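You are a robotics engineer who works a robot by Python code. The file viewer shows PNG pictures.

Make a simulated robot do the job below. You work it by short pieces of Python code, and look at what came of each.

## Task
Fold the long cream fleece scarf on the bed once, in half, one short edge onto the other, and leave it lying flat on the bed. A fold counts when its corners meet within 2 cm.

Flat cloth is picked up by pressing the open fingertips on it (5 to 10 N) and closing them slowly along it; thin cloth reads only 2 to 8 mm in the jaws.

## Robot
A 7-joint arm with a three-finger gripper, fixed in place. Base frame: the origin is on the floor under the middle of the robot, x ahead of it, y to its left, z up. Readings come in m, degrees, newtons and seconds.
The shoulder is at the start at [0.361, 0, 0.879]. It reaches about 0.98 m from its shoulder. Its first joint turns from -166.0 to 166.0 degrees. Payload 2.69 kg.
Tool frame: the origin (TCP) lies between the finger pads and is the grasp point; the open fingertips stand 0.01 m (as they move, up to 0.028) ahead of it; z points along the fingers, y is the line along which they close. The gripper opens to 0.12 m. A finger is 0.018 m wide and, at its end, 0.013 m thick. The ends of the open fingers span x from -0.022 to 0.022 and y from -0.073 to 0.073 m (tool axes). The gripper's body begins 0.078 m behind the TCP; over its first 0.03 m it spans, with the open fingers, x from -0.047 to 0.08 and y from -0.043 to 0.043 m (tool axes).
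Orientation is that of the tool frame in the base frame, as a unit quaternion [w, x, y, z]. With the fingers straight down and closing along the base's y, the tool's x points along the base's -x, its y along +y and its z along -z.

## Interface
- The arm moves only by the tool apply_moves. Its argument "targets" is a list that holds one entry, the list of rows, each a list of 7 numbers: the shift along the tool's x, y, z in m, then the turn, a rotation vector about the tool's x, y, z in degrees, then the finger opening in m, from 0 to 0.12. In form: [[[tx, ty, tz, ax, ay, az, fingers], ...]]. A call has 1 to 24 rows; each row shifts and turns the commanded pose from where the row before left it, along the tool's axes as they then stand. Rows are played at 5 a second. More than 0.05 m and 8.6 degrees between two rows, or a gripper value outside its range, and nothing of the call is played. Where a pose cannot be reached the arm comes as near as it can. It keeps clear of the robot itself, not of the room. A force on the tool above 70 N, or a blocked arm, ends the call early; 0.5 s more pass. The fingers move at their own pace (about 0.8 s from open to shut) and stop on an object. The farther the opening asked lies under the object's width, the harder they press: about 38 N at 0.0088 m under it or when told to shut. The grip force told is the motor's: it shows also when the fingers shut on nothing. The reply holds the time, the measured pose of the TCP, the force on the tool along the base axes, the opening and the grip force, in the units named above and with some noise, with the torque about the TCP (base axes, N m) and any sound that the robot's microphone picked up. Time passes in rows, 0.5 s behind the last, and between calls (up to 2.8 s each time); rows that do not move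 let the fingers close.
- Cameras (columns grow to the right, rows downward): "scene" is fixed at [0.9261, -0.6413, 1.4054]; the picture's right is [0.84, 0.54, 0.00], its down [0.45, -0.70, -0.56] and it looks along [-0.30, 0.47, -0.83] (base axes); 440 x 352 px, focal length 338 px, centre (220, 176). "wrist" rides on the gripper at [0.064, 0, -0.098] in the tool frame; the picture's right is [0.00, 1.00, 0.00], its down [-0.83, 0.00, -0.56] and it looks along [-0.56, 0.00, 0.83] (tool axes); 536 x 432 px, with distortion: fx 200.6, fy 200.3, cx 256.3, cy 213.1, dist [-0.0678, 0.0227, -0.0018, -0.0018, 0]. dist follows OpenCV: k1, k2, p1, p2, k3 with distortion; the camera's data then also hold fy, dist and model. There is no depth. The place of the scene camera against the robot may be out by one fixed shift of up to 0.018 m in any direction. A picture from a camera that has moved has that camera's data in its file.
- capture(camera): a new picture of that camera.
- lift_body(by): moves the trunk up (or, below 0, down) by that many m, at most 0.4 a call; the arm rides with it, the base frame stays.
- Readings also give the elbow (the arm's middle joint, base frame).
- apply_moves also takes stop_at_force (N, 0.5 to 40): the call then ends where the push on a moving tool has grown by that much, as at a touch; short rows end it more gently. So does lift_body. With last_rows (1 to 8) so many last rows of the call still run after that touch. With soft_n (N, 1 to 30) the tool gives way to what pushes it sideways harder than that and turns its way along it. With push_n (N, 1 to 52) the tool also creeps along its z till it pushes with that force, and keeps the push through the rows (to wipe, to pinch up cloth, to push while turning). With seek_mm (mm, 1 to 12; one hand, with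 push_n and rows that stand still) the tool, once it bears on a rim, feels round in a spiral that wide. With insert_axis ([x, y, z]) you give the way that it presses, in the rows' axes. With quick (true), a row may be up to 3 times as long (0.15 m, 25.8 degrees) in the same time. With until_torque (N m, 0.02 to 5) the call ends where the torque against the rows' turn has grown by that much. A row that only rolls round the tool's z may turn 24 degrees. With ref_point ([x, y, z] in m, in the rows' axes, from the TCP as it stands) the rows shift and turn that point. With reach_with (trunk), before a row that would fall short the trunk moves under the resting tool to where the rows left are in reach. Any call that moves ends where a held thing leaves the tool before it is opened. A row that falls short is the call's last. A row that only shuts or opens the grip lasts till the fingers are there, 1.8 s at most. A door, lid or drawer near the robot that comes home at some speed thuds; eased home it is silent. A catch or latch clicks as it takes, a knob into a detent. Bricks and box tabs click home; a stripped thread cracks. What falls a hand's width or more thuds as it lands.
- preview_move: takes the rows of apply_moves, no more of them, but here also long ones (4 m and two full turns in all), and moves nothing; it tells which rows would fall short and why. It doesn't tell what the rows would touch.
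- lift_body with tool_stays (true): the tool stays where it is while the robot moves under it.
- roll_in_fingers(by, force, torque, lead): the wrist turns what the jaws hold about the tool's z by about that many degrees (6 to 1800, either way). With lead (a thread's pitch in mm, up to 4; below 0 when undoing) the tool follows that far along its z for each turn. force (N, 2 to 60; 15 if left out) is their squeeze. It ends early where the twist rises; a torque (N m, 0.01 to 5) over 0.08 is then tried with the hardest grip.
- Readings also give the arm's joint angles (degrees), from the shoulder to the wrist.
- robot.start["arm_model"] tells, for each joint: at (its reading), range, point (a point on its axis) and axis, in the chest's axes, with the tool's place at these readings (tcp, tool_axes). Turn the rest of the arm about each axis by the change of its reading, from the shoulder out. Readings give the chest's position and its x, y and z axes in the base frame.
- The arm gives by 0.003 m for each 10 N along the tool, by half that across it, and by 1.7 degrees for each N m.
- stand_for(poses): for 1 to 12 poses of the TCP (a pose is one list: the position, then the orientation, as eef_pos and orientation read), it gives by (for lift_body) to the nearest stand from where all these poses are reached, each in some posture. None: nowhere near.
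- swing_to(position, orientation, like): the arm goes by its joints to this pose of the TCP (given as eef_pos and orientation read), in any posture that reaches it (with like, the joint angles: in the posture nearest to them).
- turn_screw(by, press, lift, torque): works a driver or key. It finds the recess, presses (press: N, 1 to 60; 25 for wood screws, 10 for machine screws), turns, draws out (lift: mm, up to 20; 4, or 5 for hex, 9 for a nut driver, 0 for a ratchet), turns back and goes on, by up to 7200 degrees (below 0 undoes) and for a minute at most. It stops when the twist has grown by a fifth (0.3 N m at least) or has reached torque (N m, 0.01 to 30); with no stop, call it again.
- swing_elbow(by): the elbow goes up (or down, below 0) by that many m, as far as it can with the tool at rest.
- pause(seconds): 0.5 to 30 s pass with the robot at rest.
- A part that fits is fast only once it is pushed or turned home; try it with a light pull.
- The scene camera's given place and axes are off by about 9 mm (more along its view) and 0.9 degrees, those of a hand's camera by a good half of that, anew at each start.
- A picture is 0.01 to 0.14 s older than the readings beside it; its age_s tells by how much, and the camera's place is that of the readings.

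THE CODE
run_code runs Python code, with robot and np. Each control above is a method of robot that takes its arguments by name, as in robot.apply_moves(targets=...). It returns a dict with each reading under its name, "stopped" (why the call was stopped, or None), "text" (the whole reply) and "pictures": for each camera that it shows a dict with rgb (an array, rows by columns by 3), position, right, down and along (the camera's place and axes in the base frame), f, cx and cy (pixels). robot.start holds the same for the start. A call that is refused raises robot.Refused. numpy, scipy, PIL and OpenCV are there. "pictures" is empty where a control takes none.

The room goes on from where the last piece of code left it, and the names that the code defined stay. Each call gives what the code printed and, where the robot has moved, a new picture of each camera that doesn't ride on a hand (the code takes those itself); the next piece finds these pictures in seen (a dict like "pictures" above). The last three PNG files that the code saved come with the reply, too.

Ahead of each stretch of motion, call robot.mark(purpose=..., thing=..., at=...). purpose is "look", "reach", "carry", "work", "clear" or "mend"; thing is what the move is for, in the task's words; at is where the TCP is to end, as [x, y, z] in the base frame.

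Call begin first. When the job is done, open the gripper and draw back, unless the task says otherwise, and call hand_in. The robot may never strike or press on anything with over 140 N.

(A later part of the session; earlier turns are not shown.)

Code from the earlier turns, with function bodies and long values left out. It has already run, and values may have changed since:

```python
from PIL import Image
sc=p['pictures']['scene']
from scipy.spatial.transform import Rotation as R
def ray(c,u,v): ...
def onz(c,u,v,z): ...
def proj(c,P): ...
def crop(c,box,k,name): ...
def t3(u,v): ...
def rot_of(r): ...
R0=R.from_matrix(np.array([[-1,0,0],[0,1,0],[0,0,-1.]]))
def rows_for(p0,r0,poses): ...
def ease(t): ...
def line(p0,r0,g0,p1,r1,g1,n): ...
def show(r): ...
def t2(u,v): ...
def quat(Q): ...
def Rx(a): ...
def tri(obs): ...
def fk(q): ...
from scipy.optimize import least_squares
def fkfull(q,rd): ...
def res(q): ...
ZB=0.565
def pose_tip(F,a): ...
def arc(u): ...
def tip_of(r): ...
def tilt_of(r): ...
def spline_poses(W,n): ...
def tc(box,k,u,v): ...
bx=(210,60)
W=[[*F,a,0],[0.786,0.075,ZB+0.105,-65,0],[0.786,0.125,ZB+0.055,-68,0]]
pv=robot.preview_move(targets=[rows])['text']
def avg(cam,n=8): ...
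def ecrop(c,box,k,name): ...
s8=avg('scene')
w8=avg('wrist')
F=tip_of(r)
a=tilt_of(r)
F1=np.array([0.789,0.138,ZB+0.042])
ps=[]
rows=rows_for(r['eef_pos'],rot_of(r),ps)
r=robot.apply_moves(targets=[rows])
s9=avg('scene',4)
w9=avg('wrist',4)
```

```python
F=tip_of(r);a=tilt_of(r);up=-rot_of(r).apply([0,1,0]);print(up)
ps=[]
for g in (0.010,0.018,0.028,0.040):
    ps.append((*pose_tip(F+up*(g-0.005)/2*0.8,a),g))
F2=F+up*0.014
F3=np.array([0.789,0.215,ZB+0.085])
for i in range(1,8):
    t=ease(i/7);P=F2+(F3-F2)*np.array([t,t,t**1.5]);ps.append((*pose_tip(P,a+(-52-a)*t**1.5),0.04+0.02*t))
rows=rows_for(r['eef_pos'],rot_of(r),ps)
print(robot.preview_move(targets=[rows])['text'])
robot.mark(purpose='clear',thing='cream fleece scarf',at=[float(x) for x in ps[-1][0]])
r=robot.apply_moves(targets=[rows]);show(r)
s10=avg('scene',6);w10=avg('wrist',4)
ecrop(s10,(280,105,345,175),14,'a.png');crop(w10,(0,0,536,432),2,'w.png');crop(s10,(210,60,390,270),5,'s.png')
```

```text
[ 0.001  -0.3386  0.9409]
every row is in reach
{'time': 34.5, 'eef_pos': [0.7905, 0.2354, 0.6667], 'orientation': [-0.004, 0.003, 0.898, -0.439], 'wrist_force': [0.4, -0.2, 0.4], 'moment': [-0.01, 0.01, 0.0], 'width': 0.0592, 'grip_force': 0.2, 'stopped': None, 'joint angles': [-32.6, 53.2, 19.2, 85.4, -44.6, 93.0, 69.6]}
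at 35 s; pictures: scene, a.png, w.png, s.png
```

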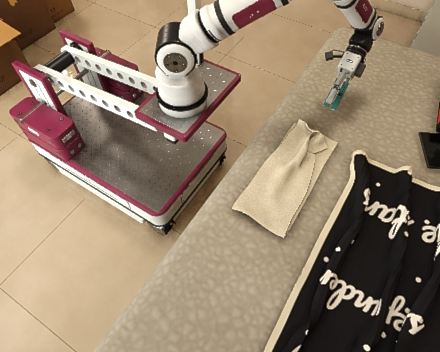

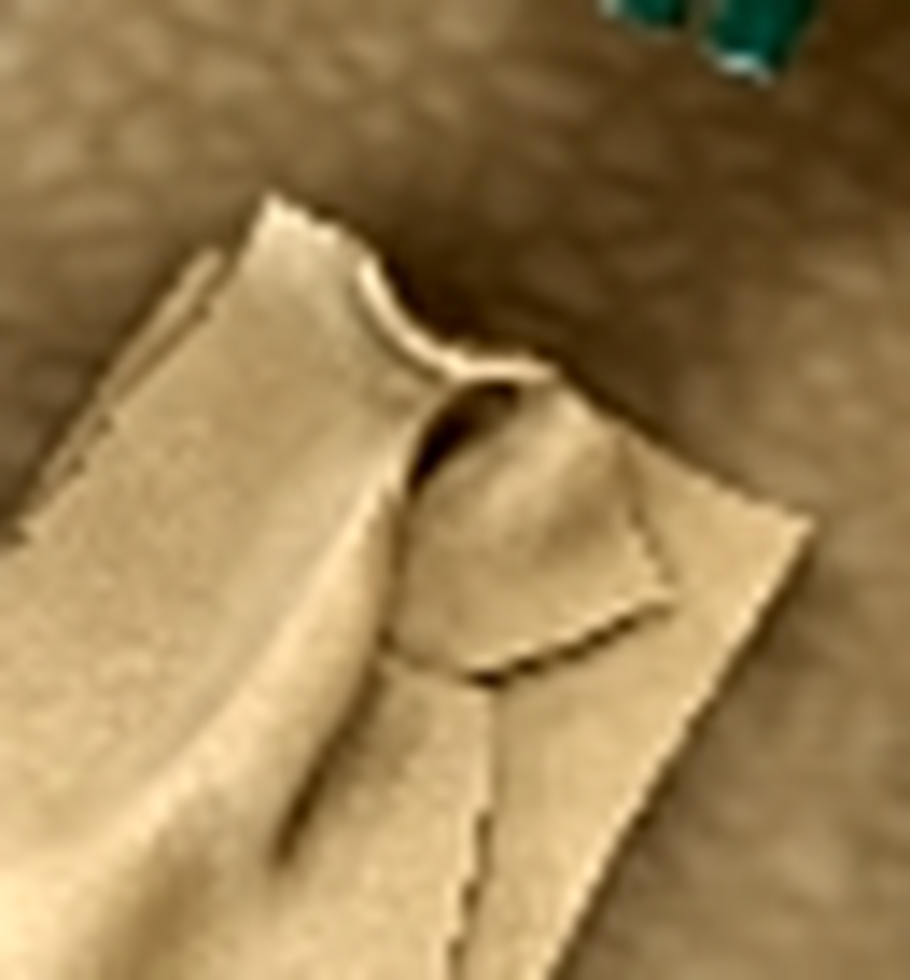

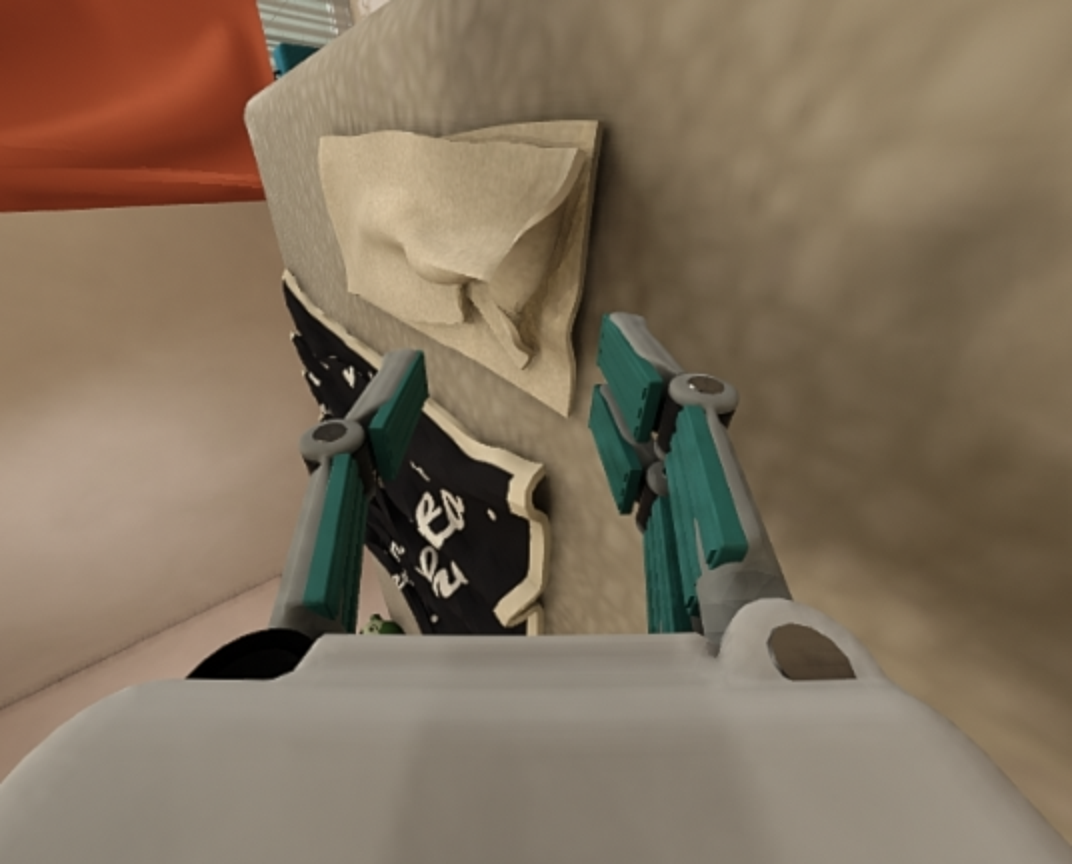

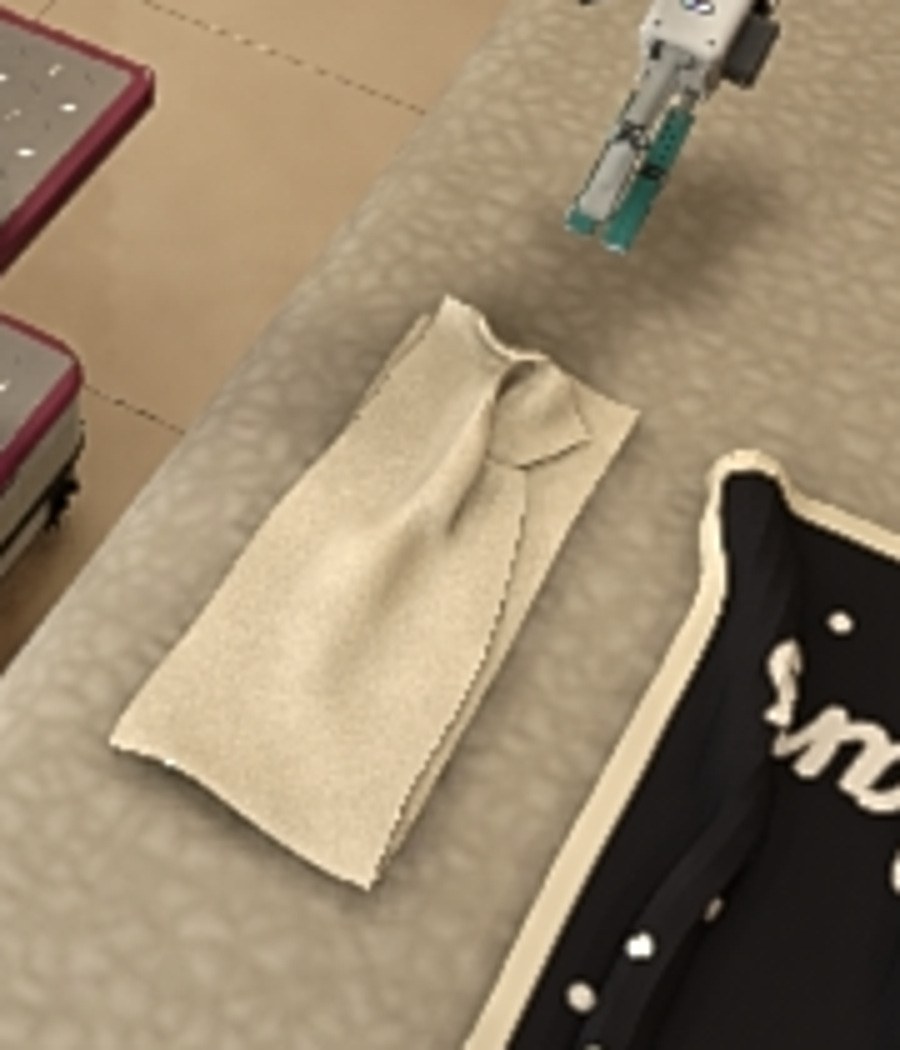

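```python
w10=avg('wrist',10);s10=avg('scene',10)
ecrop(w10,(190,50,320,220),7,'b.png');ecrop(w10,(220,115,300,215),11,'c.png');ecrop(s10,(290,115,342,170),18,'a.png')
print(w10['position'])
print('A',onz(w10,*t2(597,121),ZB+.001),'B',onz(w10,*t2(569,416),ZB+.001))
```

```text
[0.7279 0.3136 0.7278]
A [0.7091 0.1653 0.566 ] B [0.8627 0.1632 0.566 ]
at 35 s; pictures: b.png, c.png, a.png
```

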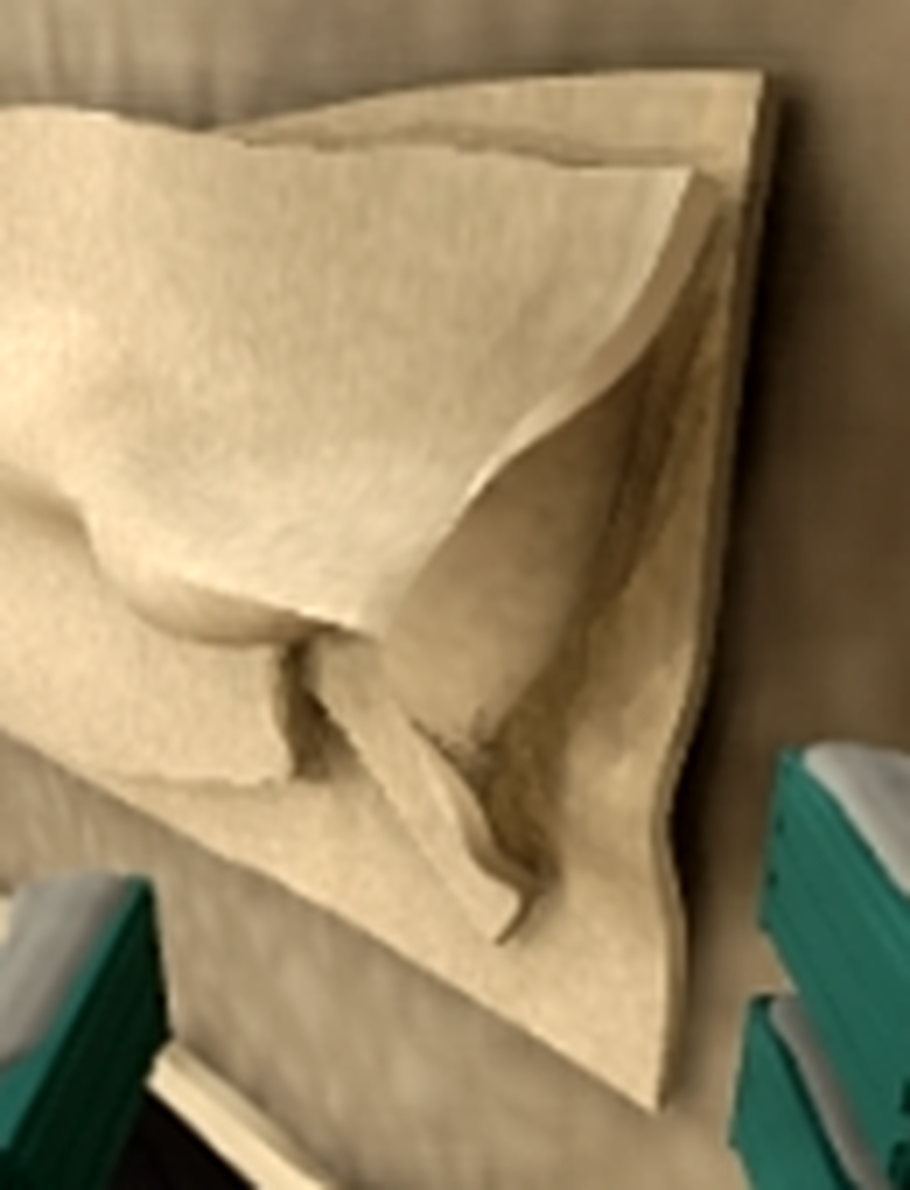

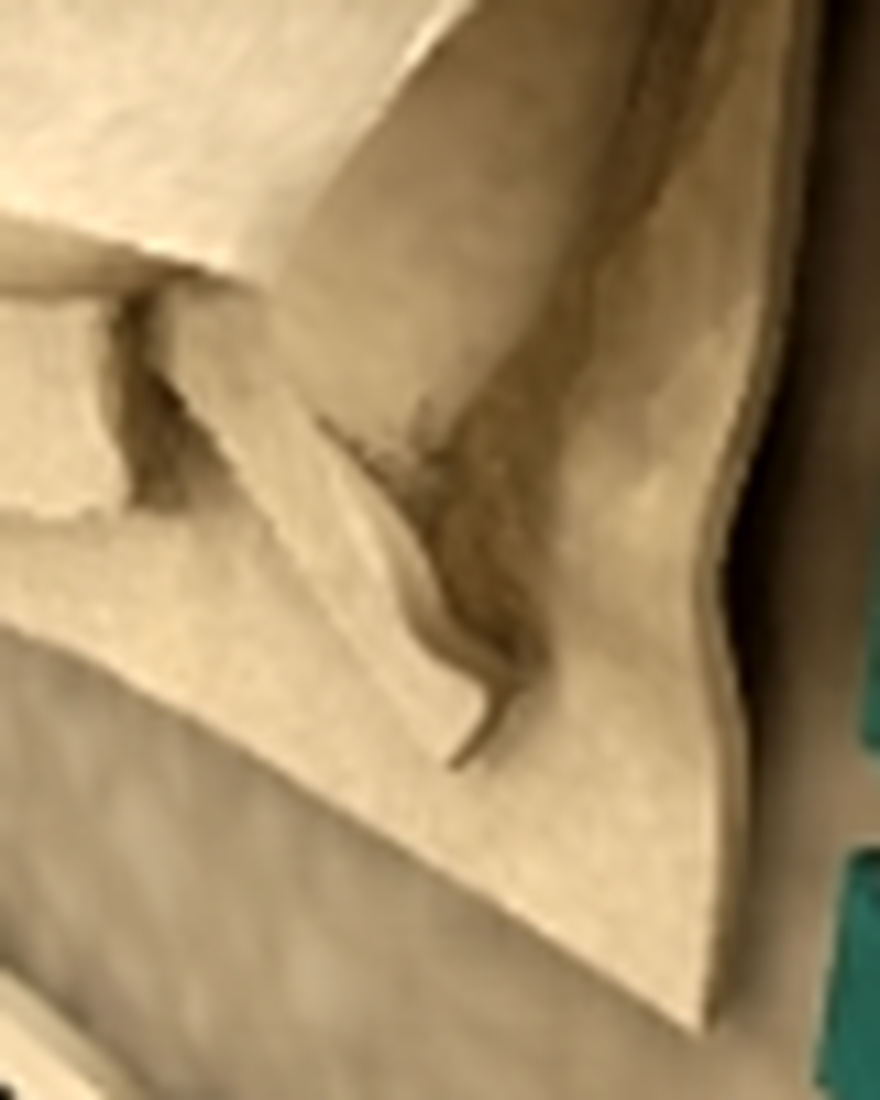

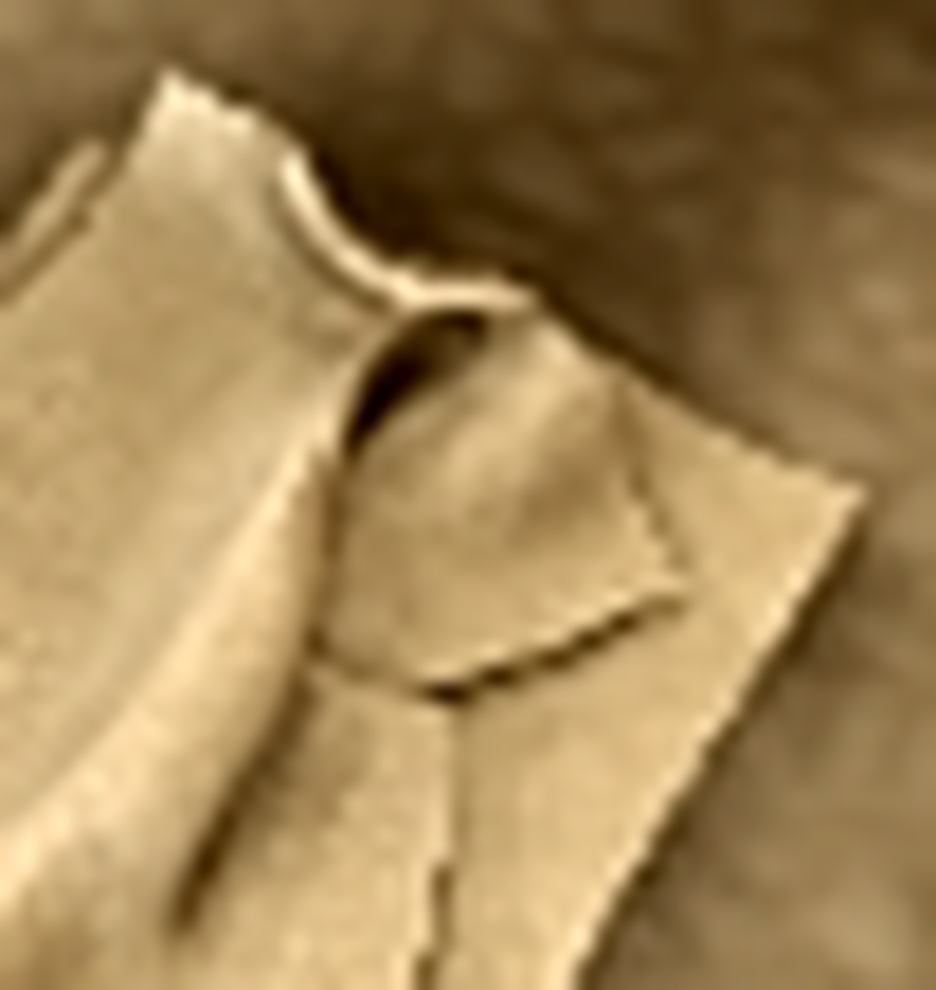

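```python
# refine the scene camera on points known from the wrist camera
pts=[((0.7092,0.1645,0.566),t3(885,369)),((0.8627,0.1632,0.566),tc((290,115),18,866,490)),((0.711,-0.6316,0.566),t3(441,1022))]
def adj(c,x):
    Q=R.from_rotvec(x[3:]);d=dict(c);d['position']=np.array(c['position'])+x[:3]
    for k in('right','down','along'):d[k]=Q.apply(c[k])
    return d
def rs(x):
    c=adj(sc,x);return np.r_[np.concatenate([(proj(c,P)-uv)/0.5 for P,uv in pts]),x[:3]/0.01,x[3:]/0.012]
xs=least_squares(rs,np.zeros(6)).x;print(xs,rs(xs)[:6])
S=adj(s10,xs);print('tip check',proj(S,[0.786,0.0083,0.7288]+np.array([0,-0.004,0.007])),'seen (305.6,128)')
sa=lambda u,v:tc((290,115),18,u,v)
wb=lambda u,v:tc((190,50),7,u,v)
def tr(n,a,b):
    P=tri([(S,sa(*a)),(w10,wb(*b))]);print(n,P,'res',np.round(proj(S,P)-sa(*a),1),np.round(proj(w10,P)-wb(*b),1));return P
Dp=tr('D',(688,590),(503,942))
tr('C',(168,72),(692,170))
tr('P1',(455,715),(290,778))
tr('P3',(440,690),(312,690))
tr('edge kink',(615,385),(527,890))
tr('peak',(410,295),(480,485))
tr('peak2',(410,295),(375,635))
tr('peak3',(525,300),(375,635))
tr('peak4',(525,300),(440,780))
tr('e',(290,160),(480,485))
for P in [(0.8,0.14,0.6)]:print(proj(S,P))
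```

```text
[-0.0049 -0.0048  0.012   0.0053  0.0059 -0.0024] [ 0.4425  0.2905 -0.1942 -0.507  -0.2379  0.0966]
tip check [306.7799 127.4922] seen (305.6,128)
D [0.845  0.1203 0.5691] res [-0.1 -0. ] [-0.   0.2]
C [0.7184 0.172  0.5843] res [0.4 0.2] [-0.2 -2.3]
P1 [0.8236 0.0627 0.5806] res [0.4 0. ] [-0.1 -0.7]
P3 [0.8121 0.0676 0.5765] res [-1.9 -0.3] [0.4 4.3]
edge kink [0.8192 0.1451 0.5846] res [0.7 0. ] [-0.1 -1.8]
peak [0.7684 0.1389 0.5886] res [-3.  -0.9] [ 1.  10.1]
peak2 [0.7804 0.1279 0.6019] res [-0. -0.] [-0.   0.1]
peak3 [0.7892 0.1326 0.6043] res [-3.1 -0.6] [0.9 9.5]
peak4 [0.7991 0.1408 0.5993] res [0.4 0. ] [-0.1 -1.3]
e [0.7524 0.1498 0.5993] res [1.2 0.3] [-0.6 -4.6]
[319.3355 131.3525]
at 35 s; pictures: none, as the robot has not moved
```

```python
def Rz(a):return R.from_rotvec([0,0,a],degrees=True)
CP=np.array([0,-0.037,0.025])   # end of the single finger at 0.06 opening
def pose_cp(Pc,tilt,yaw):
    Q=Rz(yaw)*Rx(tilt)*R0;return np.array(Pc)-Q.apply(CP),Q
def cp_of(r):return np.array(r['eef_pos'])+rot_of(r).apply(CP)
P,Q=pose_cp([0.833,0.119,0.612],12,-10)
ps=line(r['eef_pos'],rot_of(r),0.06,P,Q,0.06,14)
for p,q,g in ps[::2]:print(p+q.apply(CP),p+q.apply(CP*[1,-1,1]))
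rows=rows_for(r['eef_pos'],rot_of(r),ps)
pv=robot.preview_move(targets=[rows])['text'];print(pv)
if 'every row' in pv:
    robot.mark(purpose='mend',thing='pleated far corner of the scarf: smooth it out onto the lower corner',at=[float(x) for x in pose_cp([0.833,0.119,0.57],12,-10)[0]])
    r=robot.apply_moves(targets=[rows]);show(r)
    w11=avg('wrist',6);s11=avg('scene',4)
    crop(w11,(0,0,536,432),2,'w.png');ecrop(w11,(90,40,330,260),4,'b.png')
```

```text
[0.7907 0.1917 0.6797] [0.791  0.2379 0.6219]
[0.7946 0.1822 0.6728] [0.7962 0.2344 0.6204]
[0.8017 0.1665 0.6603] [0.8056 0.2277 0.6189]
[0.8107 0.1493 0.6446] [0.8176 0.2185 0.6193]
[0.8201 0.1346 0.6296] [0.8297 0.2076 0.6217]
[0.828  0.1246 0.6185] [0.8395 0.1974 0.6249]
[0.8324 0.1196 0.6127] [0.8449 0.1911 0.6271]
every row is in reach
{'time': 38.5, 'eef_pos': [0.8372, 0.1503, 0.6451], 'orientation': [0.009, 0.083, 0.991, 0.104], 'wrist_force': [-0.2, -0.3, 0.4], 'moment': [-0.03, -0.04, -0.01], 'width': 0.0592, 'grip_force': 0.1, 'stopped': None, 'joint angles': [18.0, 38.7, 39.9, 113.1, -24.5, 32.4, 44.1]}
at 38 s; pictures: scene, w.png, b.png
```

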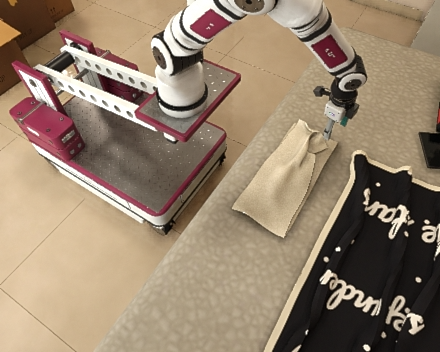

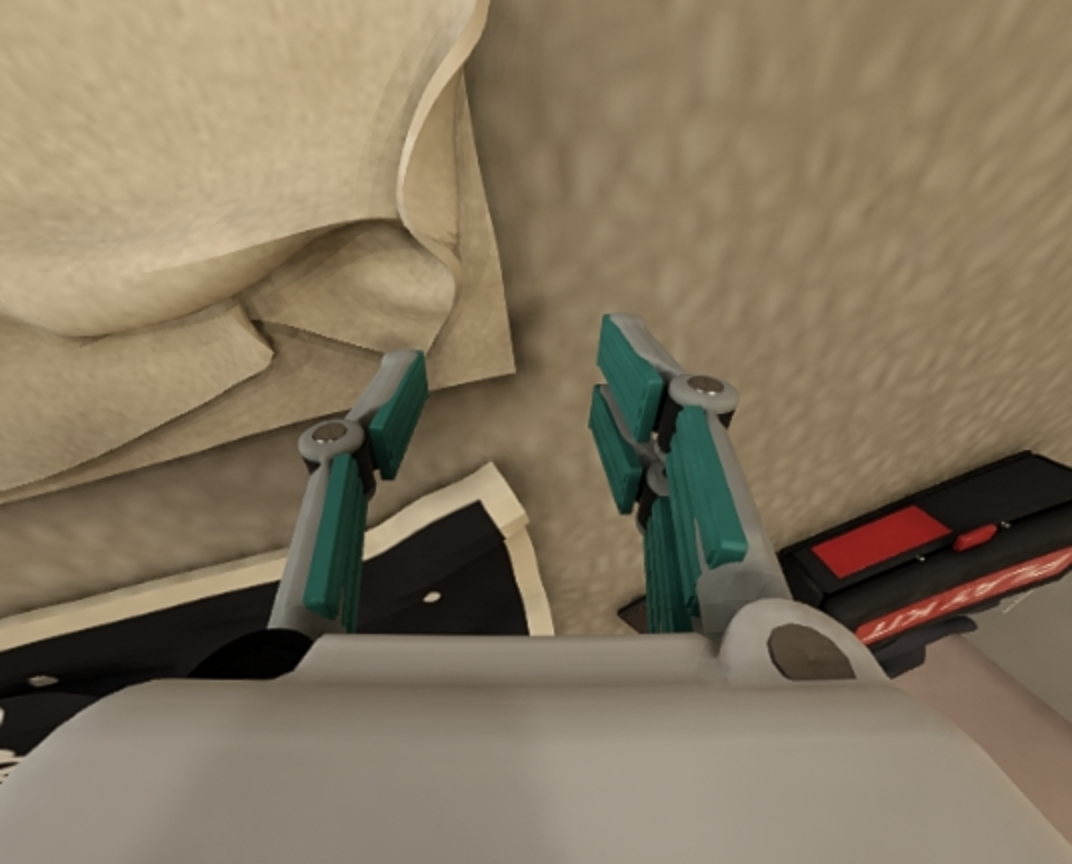

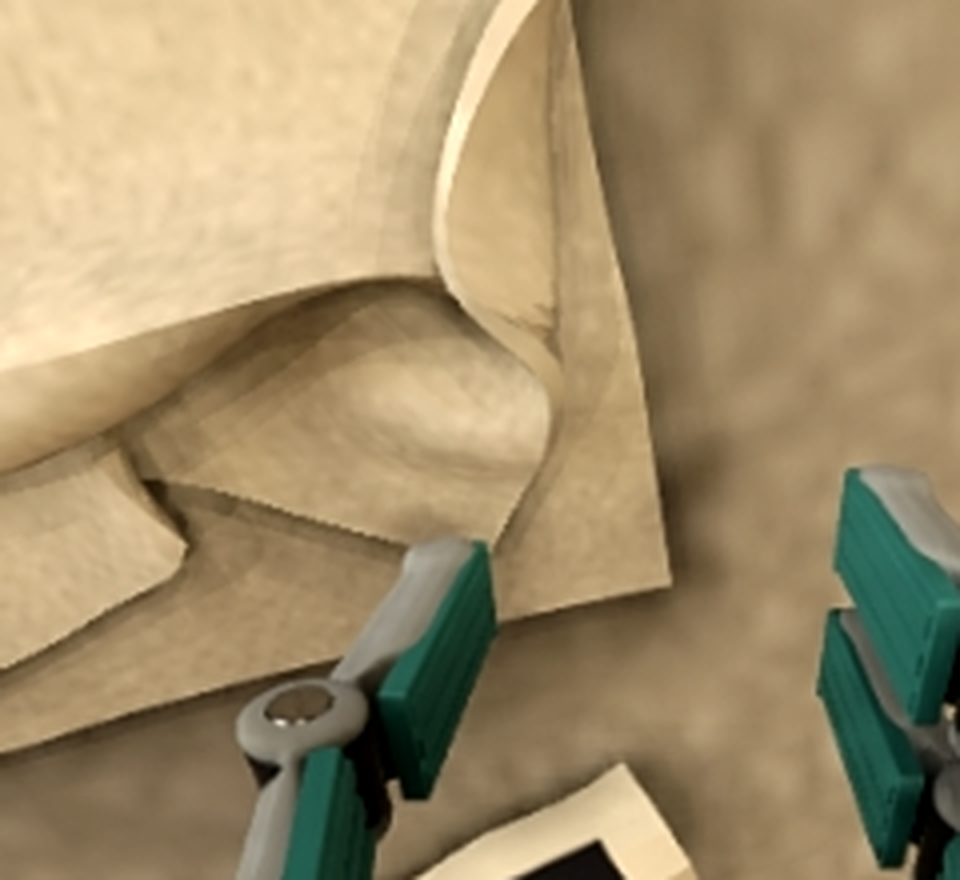

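```python
def mark_pts(c,box,k,pts,name):
    from PIL import ImageDraw
    im=c['rgb'][box[1]:box[3],box[0]:box[2]].astype(float);lo,hi=np.percentile(im,0.5),np.percentile(im,99.8)
    im=Image.fromarray(np.clip((im-lo)/(hi-lo)*255,0,255).astype(np.uint8)).resize(((box[2]-box[0])*k,(box[3]-box[1])*k),Image.LANCZOS)
    d=ImageDraw.Draw(im)
    for n,P in pts.items():
        u,v=proj(c,P);u=(u-box[0]+.5)*k;v=(v-box[1]+.5)*k
        d.ellipse([u-4,v-4,u+4,v+4],outline='red');d.text((u+6,v-6),n,fill='red')
    im.save(name)
mark_pts(w11,(100,90,280,220),6,dict(D=Dp,B=[0.8627,0.1632,0.566],touch=[0.833,0.119,0.573],cp=cp_of(r),P1=[0.8236,0.0627,0.5806],kink=[0.8192,0.1451,0.5846]),'b.png')
w4x=lambda u,v:tc((90,40),4,u,v)
print('B',onz(w11,*w4x(670,585),0.566),'D',onz(w11,*w4x(485,568),0.569),tri([(w11,w4x(485,568)),(w10,wb(503,942))]))
print('P1',tri([(w11,w4x(186,550)),(w10,wb(290,778))]),'P3',tri([(w11,w4x(150,480)),(w10,wb(312,690))]))
print(cp_of(r))
```

```text
B [0.8635 0.1635 0.566 ] D [0.8463 0.1223 0.569 ] [0.8444 0.1224 0.571 ]
P1 [0.8211 0.0715 0.5857] P3 [0.8074 0.0676 0.5768]
[0.8321 0.1197 0.613 ]
at 38 s; pictures: b.png
```

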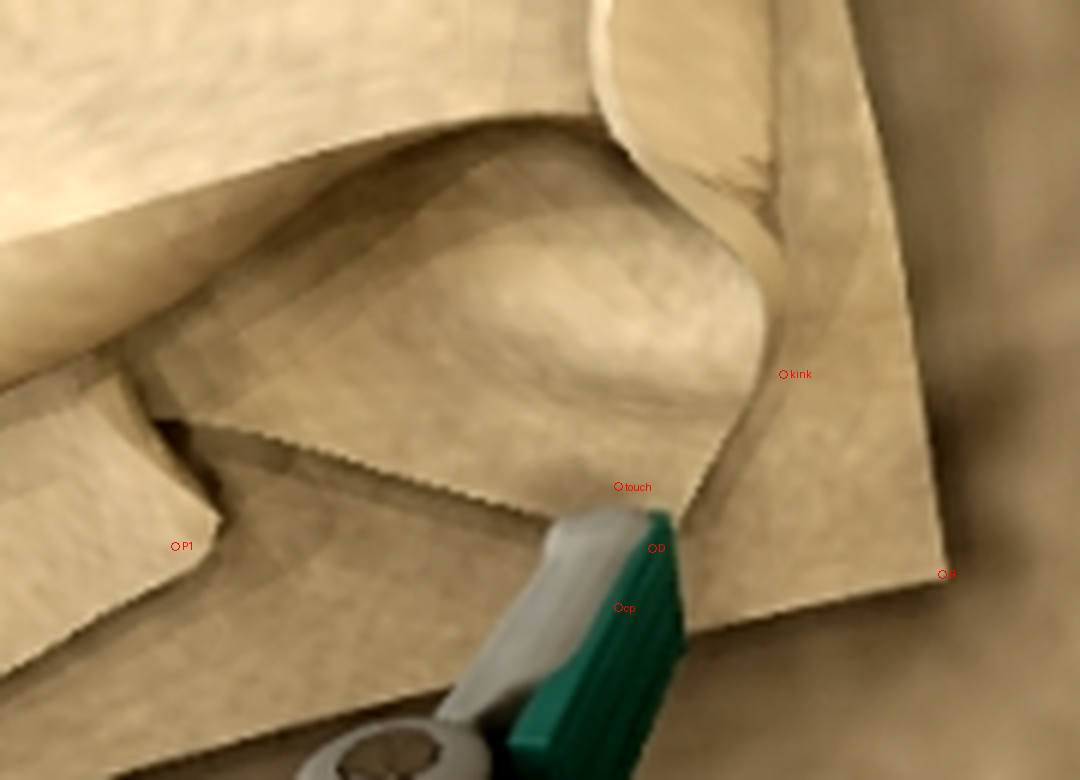

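```python
c0=cp_of(r)
zs=[0.605,0.597,0.589,0.582,0.578,0.575,0.573,0.571,0.569,0.567,0.565,0.563]
ps=[(*pose_cp([0.834,0.121,z],12,-10),0.06) for z in zs]
rows=rows_for(r['eef_pos'],rot_of(r),ps)
r=robot.apply_moves(targets=[rows],stop_at_force=1.5);print(r['text']);print(cp_of(r))
w12=avg('wrist',4)
mark_pts(w12,(60,40,300,240),4,dict(B=[0.863,0.1635,0.566],cp=cp_of(r)),'b.png')
```

```text
time: 41.5
eef_pos: [0.8388, 0.152, 0.6016]
orientation: [0.009, 0.089, 0.991, 0.102]
wrist_force: [-0.5, 0.8, 1.9]
moment: [-0.03, 0.03, 0.03]
width: 0.0592
grip_force: 0.1
joint angles: [14.2, 42.9, 34.9, 113.0, -27.0, 27.4, 46.0]
elbow: [0.6549, -0.0531, 1.0937]
joints allow a turn about the tool's z of: [200.0, -250.0]
trunk travel left (down, up): [-0.126, 0.46]
chest position: [0.367, -0.0007, 0.8274]
chest axes: [[1.0, 0.0, -0.0014], [0.0, 1.0, -0.0002], [0.0014, 0.0002, 1.0]]
stopped in row 10: the force on the tool changed by as much as was asked; the commanded pose now lies on the row's line, as far along as the tool got
[0.8332 0.1214 0.5696]
at 42 s; pictures: scene, b.png
```

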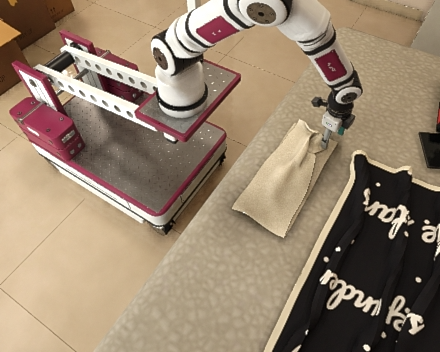

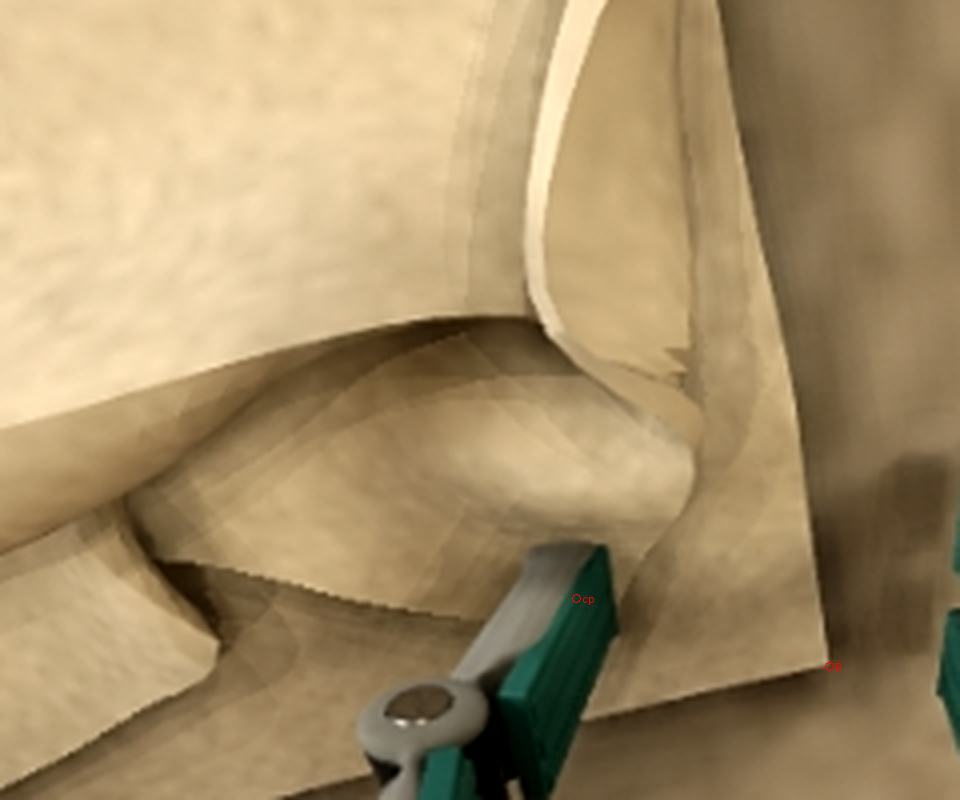

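```python
c0=cp_of(r);c_end=np.array([0.8545,0.157,c0[2]])
def drag(r,c1,tilt,yaw0,yaw1,n,push):
    c0=cp_of(r);ps=[]
    for i in range(1,n+1):
        t=i/n;ps.append((*pose_cp(c0+(np.array([c1[0],c1[1],c0[2]])-c0)*t,tilt,yaw0+(yaw1-yaw0)*t),0.06))
    p0,q0=pose_cp(c0,tilt,yaw0)
    return robot.apply_moves(targets=[rows_for(p0,q0,ps)],push_n=push)
robot.mark(purpose='mend',thing='slide the top far corner of the scarf onto the lower corner',at=[float(x) for x in pose_cp(c_end,12,22)[0]])
r=drag(r,c0+(c_end-c0)*0.4,12,-10,3,5,1.5);show(r);print(cp_of(r))
w13=avg('wrist',4);s13=avg('scene',4)
mark_pts(w13,(60,20,300,240),4,dict(B=[0.863,0.1635,0.566],cp=cp_of(r)),'b.png');ecrop(s13,(280,105,345,175),14,'a.png')
```

```text
{'time': 42.9, 'eef_pos': [0.8419, 0.1664, 0.6024], 'orientation': [0.0, -0.025, 0.994, 0.105], 'wrist_force': [-0.2, -0.4, 0.9], 'moment': [-0.05, 0.01, -0.01], 'width': 0.0592, 'grip_force': 0.2, 'stopped': None, 'joint angles': [15.5, 45.7, 39.2, 110.1, -29.3, 32.0, 35.7]}
[0.8436 0.1355 0.5702]
at 43 s; pictures: scene, b.png, a.png
```

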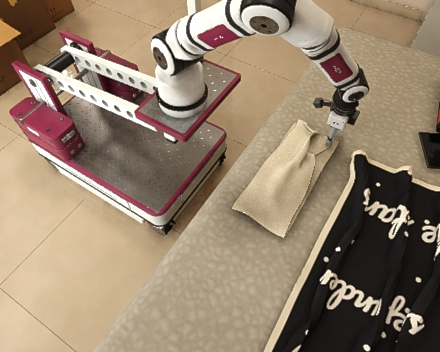

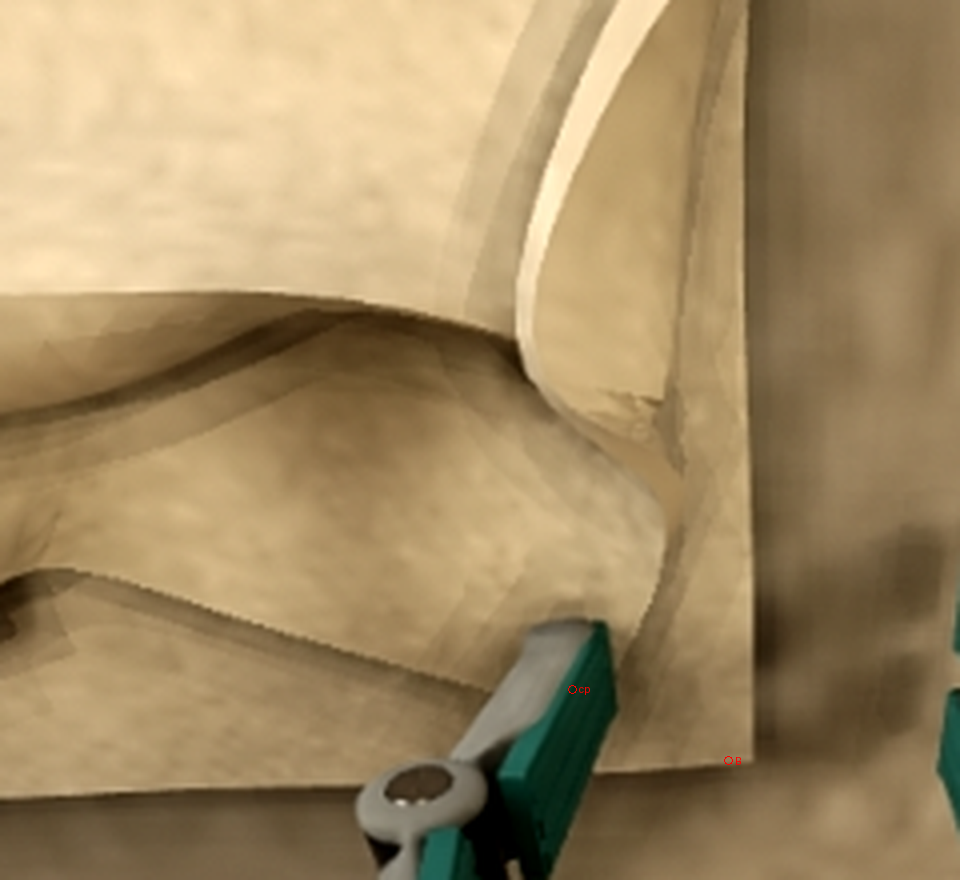

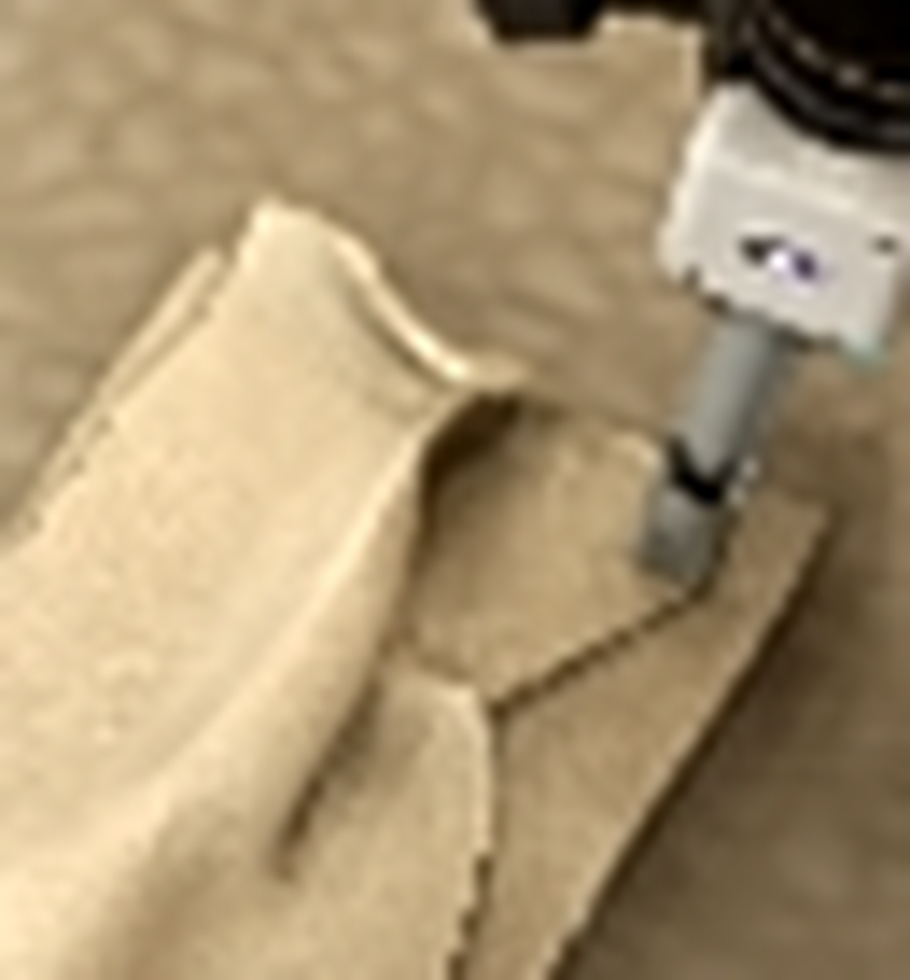

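```python
print('B',onz(w13,*tc((60,20),4,752,762),0.566),'D',onz(w13,*tc((60,20),4,597,722),0.570))
r=drag(r,[0.857,0.160],12,3,22,8,1.5);show(r);print(cp_of(r))
w14=avg('wrist',4);s14=avg('scene',4)
mark_pts(w14,(0,0,330,260),3,dict(B=[0.863,0.1635,0.566],cp=cp_of(r)),'b.png');ecrop(s14,(280,105,345,175),14,'a.png');crop(s14,(210,60,390,270),5,'s.png')
```

```text
B [0.8638 0.1682 0.566 ] D [0.8505 0.1392 0.57  ]
{'time': 45.0, 'eef_pos': [0.8449, 0.1884, 0.6024], 'orientation': [-0.019, -0.188, 0.977, 0.103], 'wrist_force': [0.5, -0.2, 0.1], 'moment': [0.0, 0.02, -0.02], 'width': 0.0592, 'grip_force': 0.2, 'stopped': None, 'joint angles': [15.2, 50.2, 43.9, 104.7, -32.5, 40.1, 21.1]}
[0.8564 0.1596 0.5702]
at 45 s; pictures: scene, b.png, a.png, s.png
```

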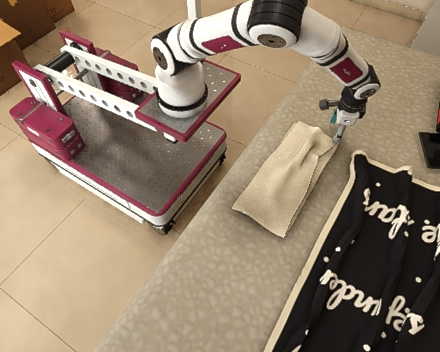

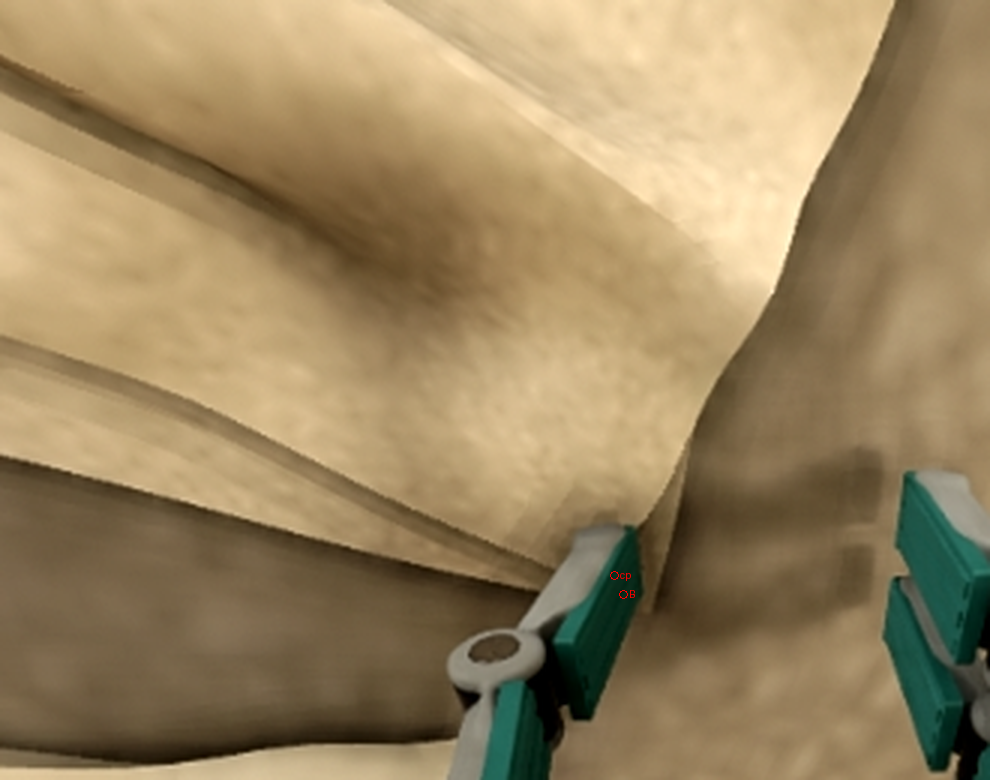

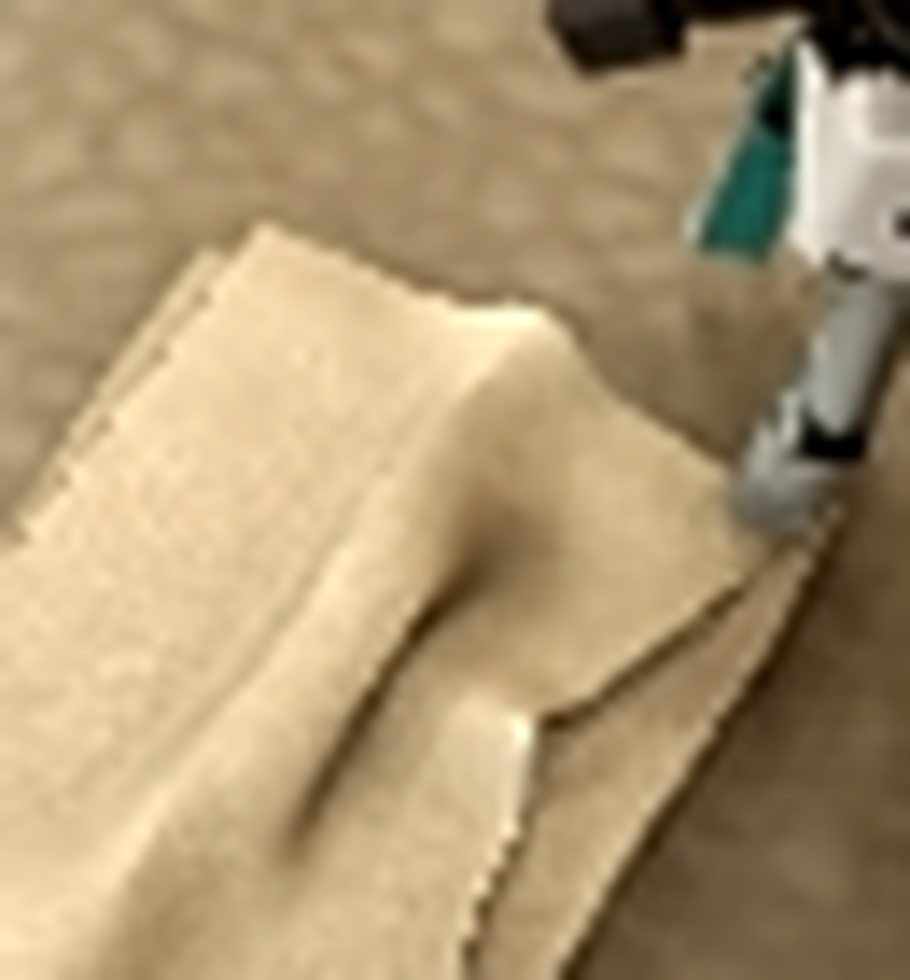

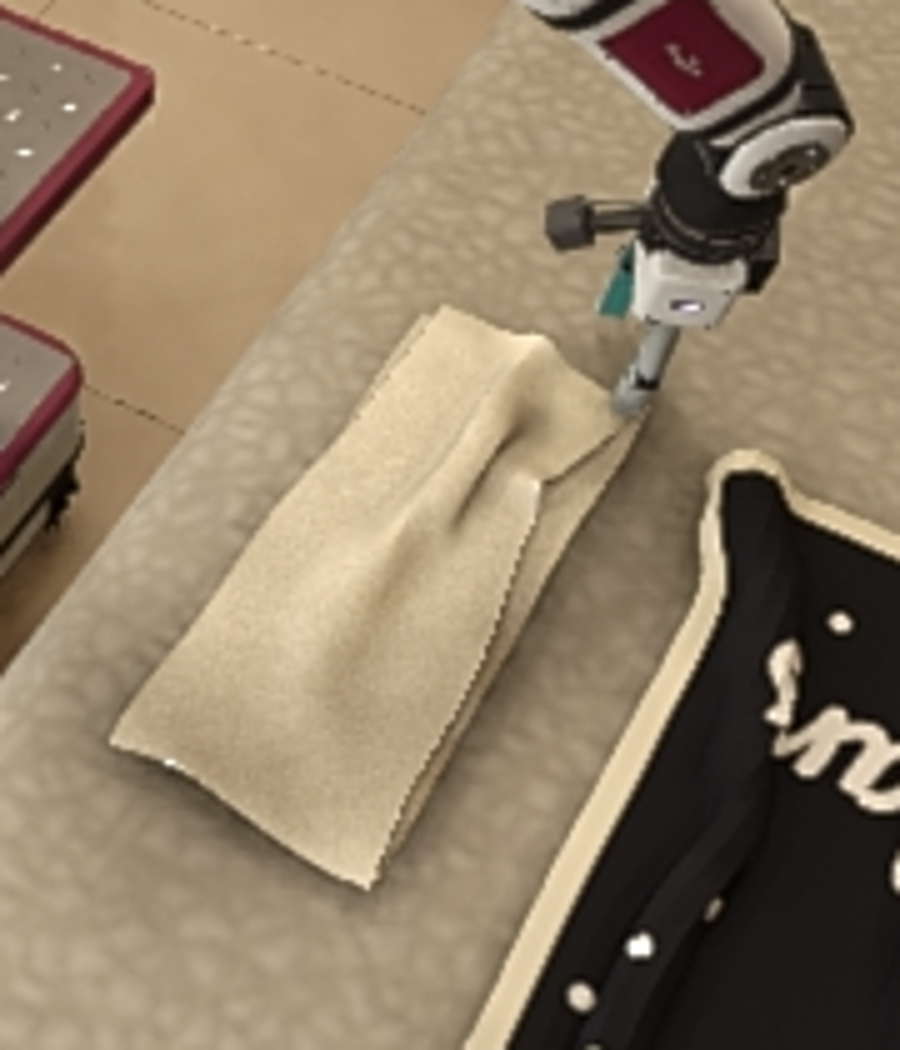

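```python
w3x=lambda u,v:tc((0,0),3,u,v)
print('B',onz(w14,*w3x(655,615),0.566),'D',onz(w14,*w3x(612,598),0.570))
for uv in [(550,568),(400,497),(200,405),(0,337)]:print('top edge',[onz(w14,*w3x(*uv),z) for z in (0.572,0.58)])
for uv in [(530,590),(300,535),(0,457)]:print('low edge',onz(w14,*w3x(*uv),0.566))
S=adj(s14,xs);s5=lambda u,v:tc((210,60),5,u,v)
for uv in [(540,485),(525,550),(500,625),(470,690),(420,780),(372,888)]:print('top far edge',onz(S,*s5(*uv),0.574))
for uv in [(605,480),(550,565),(500,660),(450,755)]:print('low far edge',onz(S,*s5(*uv),0.566))
for uv in [(443,305),(380,385),(330,450),(275,515),(200,625),(110,742)]:print('near edge',onz(S,*s5(*uv),0.571))
a14=lambda u,v:tc((280,105),14,u,v)
print('A',onz(S,*a14(208,250),0.566),'C',onz(S,*a14(265,225),0.571))
print('ridge at the end',tri([(S,a14(535,312)),(w14,w3x(773,295))]))
crop(w14,(0,0,536,432),2,'w.png')
```

```text
B [0.8668 0.1726 0.566 ] D [0.8626 0.1607 0.57  ]
top edge [array([0.8577, 0.1456, 0.572 ]), array([0.8536, 0.1455, 0.58  ])]
top edge [array([0.8499, 0.1146, 0.572 ]), array([0.8463, 0.1165, 0.58  ])]
top edge [array([0.8422, 0.0817, 0.572 ]), array([0.8391, 0.0857, 0.58  ])]
top edge [array([0.8404, 0.0572, 0.572 ]), array([0.8373, 0.0627, 0.58  ])]
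low edge [0.8677 0.1424 0.566 ]
low edge [0.8669 0.095  0.566 ]
low edge [0.8649 0.0489 0.566 ]
top far edge [0.833  0.0638 0.574 ]
top far edge [0.8451 0.0124 0.574 ]
top far edge [ 0.8544 -0.0462  0.574 ]
top far edge [ 0.8579 -0.0967  0.574 ]
top far edge [ 0.8586 -0.1652  0.574 ]
top far edge [ 0.8647 -0.2381  0.574 ]
low far edge [0.8655 0.0962 0.566 ]
low far edge [0.8618 0.0163 0.566 ]
low far edge [ 0.8638 -0.0632  0.566 ]
low far edge [ 0.8656 -0.137   0.566 ]
near edge [0.7156 0.1751 0.571 ]
near edge [0.7109 0.0875 0.571 ]
near edge [0.708  0.0212 0.571 ]
near edge [ 0.7025 -0.0433  0.571 ]
near edge [ 0.7031 -0.1391  0.571 ]
near edge [ 0.6988 -0.2354  0.571 ]
A [0.7069 0.1654 0.566 ] C [0.7164 0.1755 0.571 ]
ridge at the end [0.7879 0.1692 0.5865]
at 45 s; pictures: w.png
```

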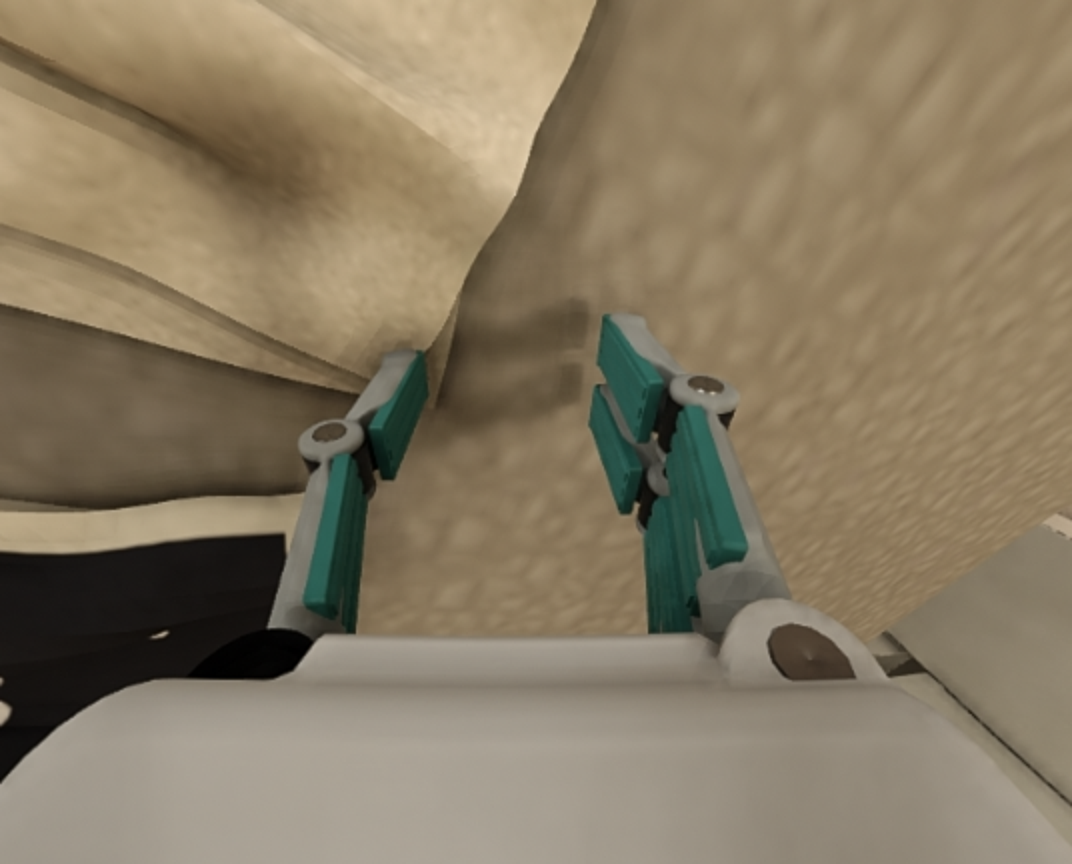

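```python
def cp_path(W,n,g=0.06):
    W=np.array(W,float);d=np.r_[0,np.cumsum(np.linalg.norm(np.diff(W[:,:3],axis=0),axis=1))]
    from scipy.interpolate import PchipInterpolator
    cs=PchipInterpolator(d/d[-1],W);out=[]
    for i in range(1,n+1):
        v=cs(ease(i/n));out.append((*pose_cp(v[:3],v[3],v[4]),g))
    return out
c0=cp_of(r)
W=[[*c0,12,22],[c0[0],c0[1],0.585,12,21],[0.848,0.11,0.612,13,5],[0.828,0.042,0.603,14,-15]]
ps=cp_path(W,11)
rows=rows_for(r['eef_pos'],rot_of(r),ps)
pv=robot.preview_move(targets=[rows])['text'];print(pv)
if 'every row' in pv:
    robot.mark(purpose='mend',thing='ridge in the top layer of the scarf: smooth its far side outward',at=[float(x) for x in pose_cp([0.828,0.042,0.57],14,-15)[0]])
    r=robot.apply_moves(targets=[rows]);show(r);print(cp_of(r))
    w15=avg('wrist',4);s15=avg('scene',4)
    mark_pts(w15,(0,0,536,330),2,dict(B=[0.8668,0.1726,0.566],cp=cp_of(r),touch=[0.828,0.042,0.572]),'b.png');crop(s15,(210,60,390,270),5,'s.png')
```

```text
every row is in reach
{'time': 47.6, 'eef_pos': [0.8368, 0.0714, 0.6351], 'orientation': [0.018, 0.13, 0.984, 0.121], 'wrist_force': [-0.3, -0.6, -0.6], 'moment': [0.0, -0.01, 0.0], 'width': 0.0592, 'grip_force': 0.0, 'stopped': None, 'joint angles': [29.2, 38.3, 40.0, 117.0, -21.8, 28.6, 37.2]}
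[0.8292 0.0426 0.6019]
at 48 s; pictures: scene, b.png, s.png
```

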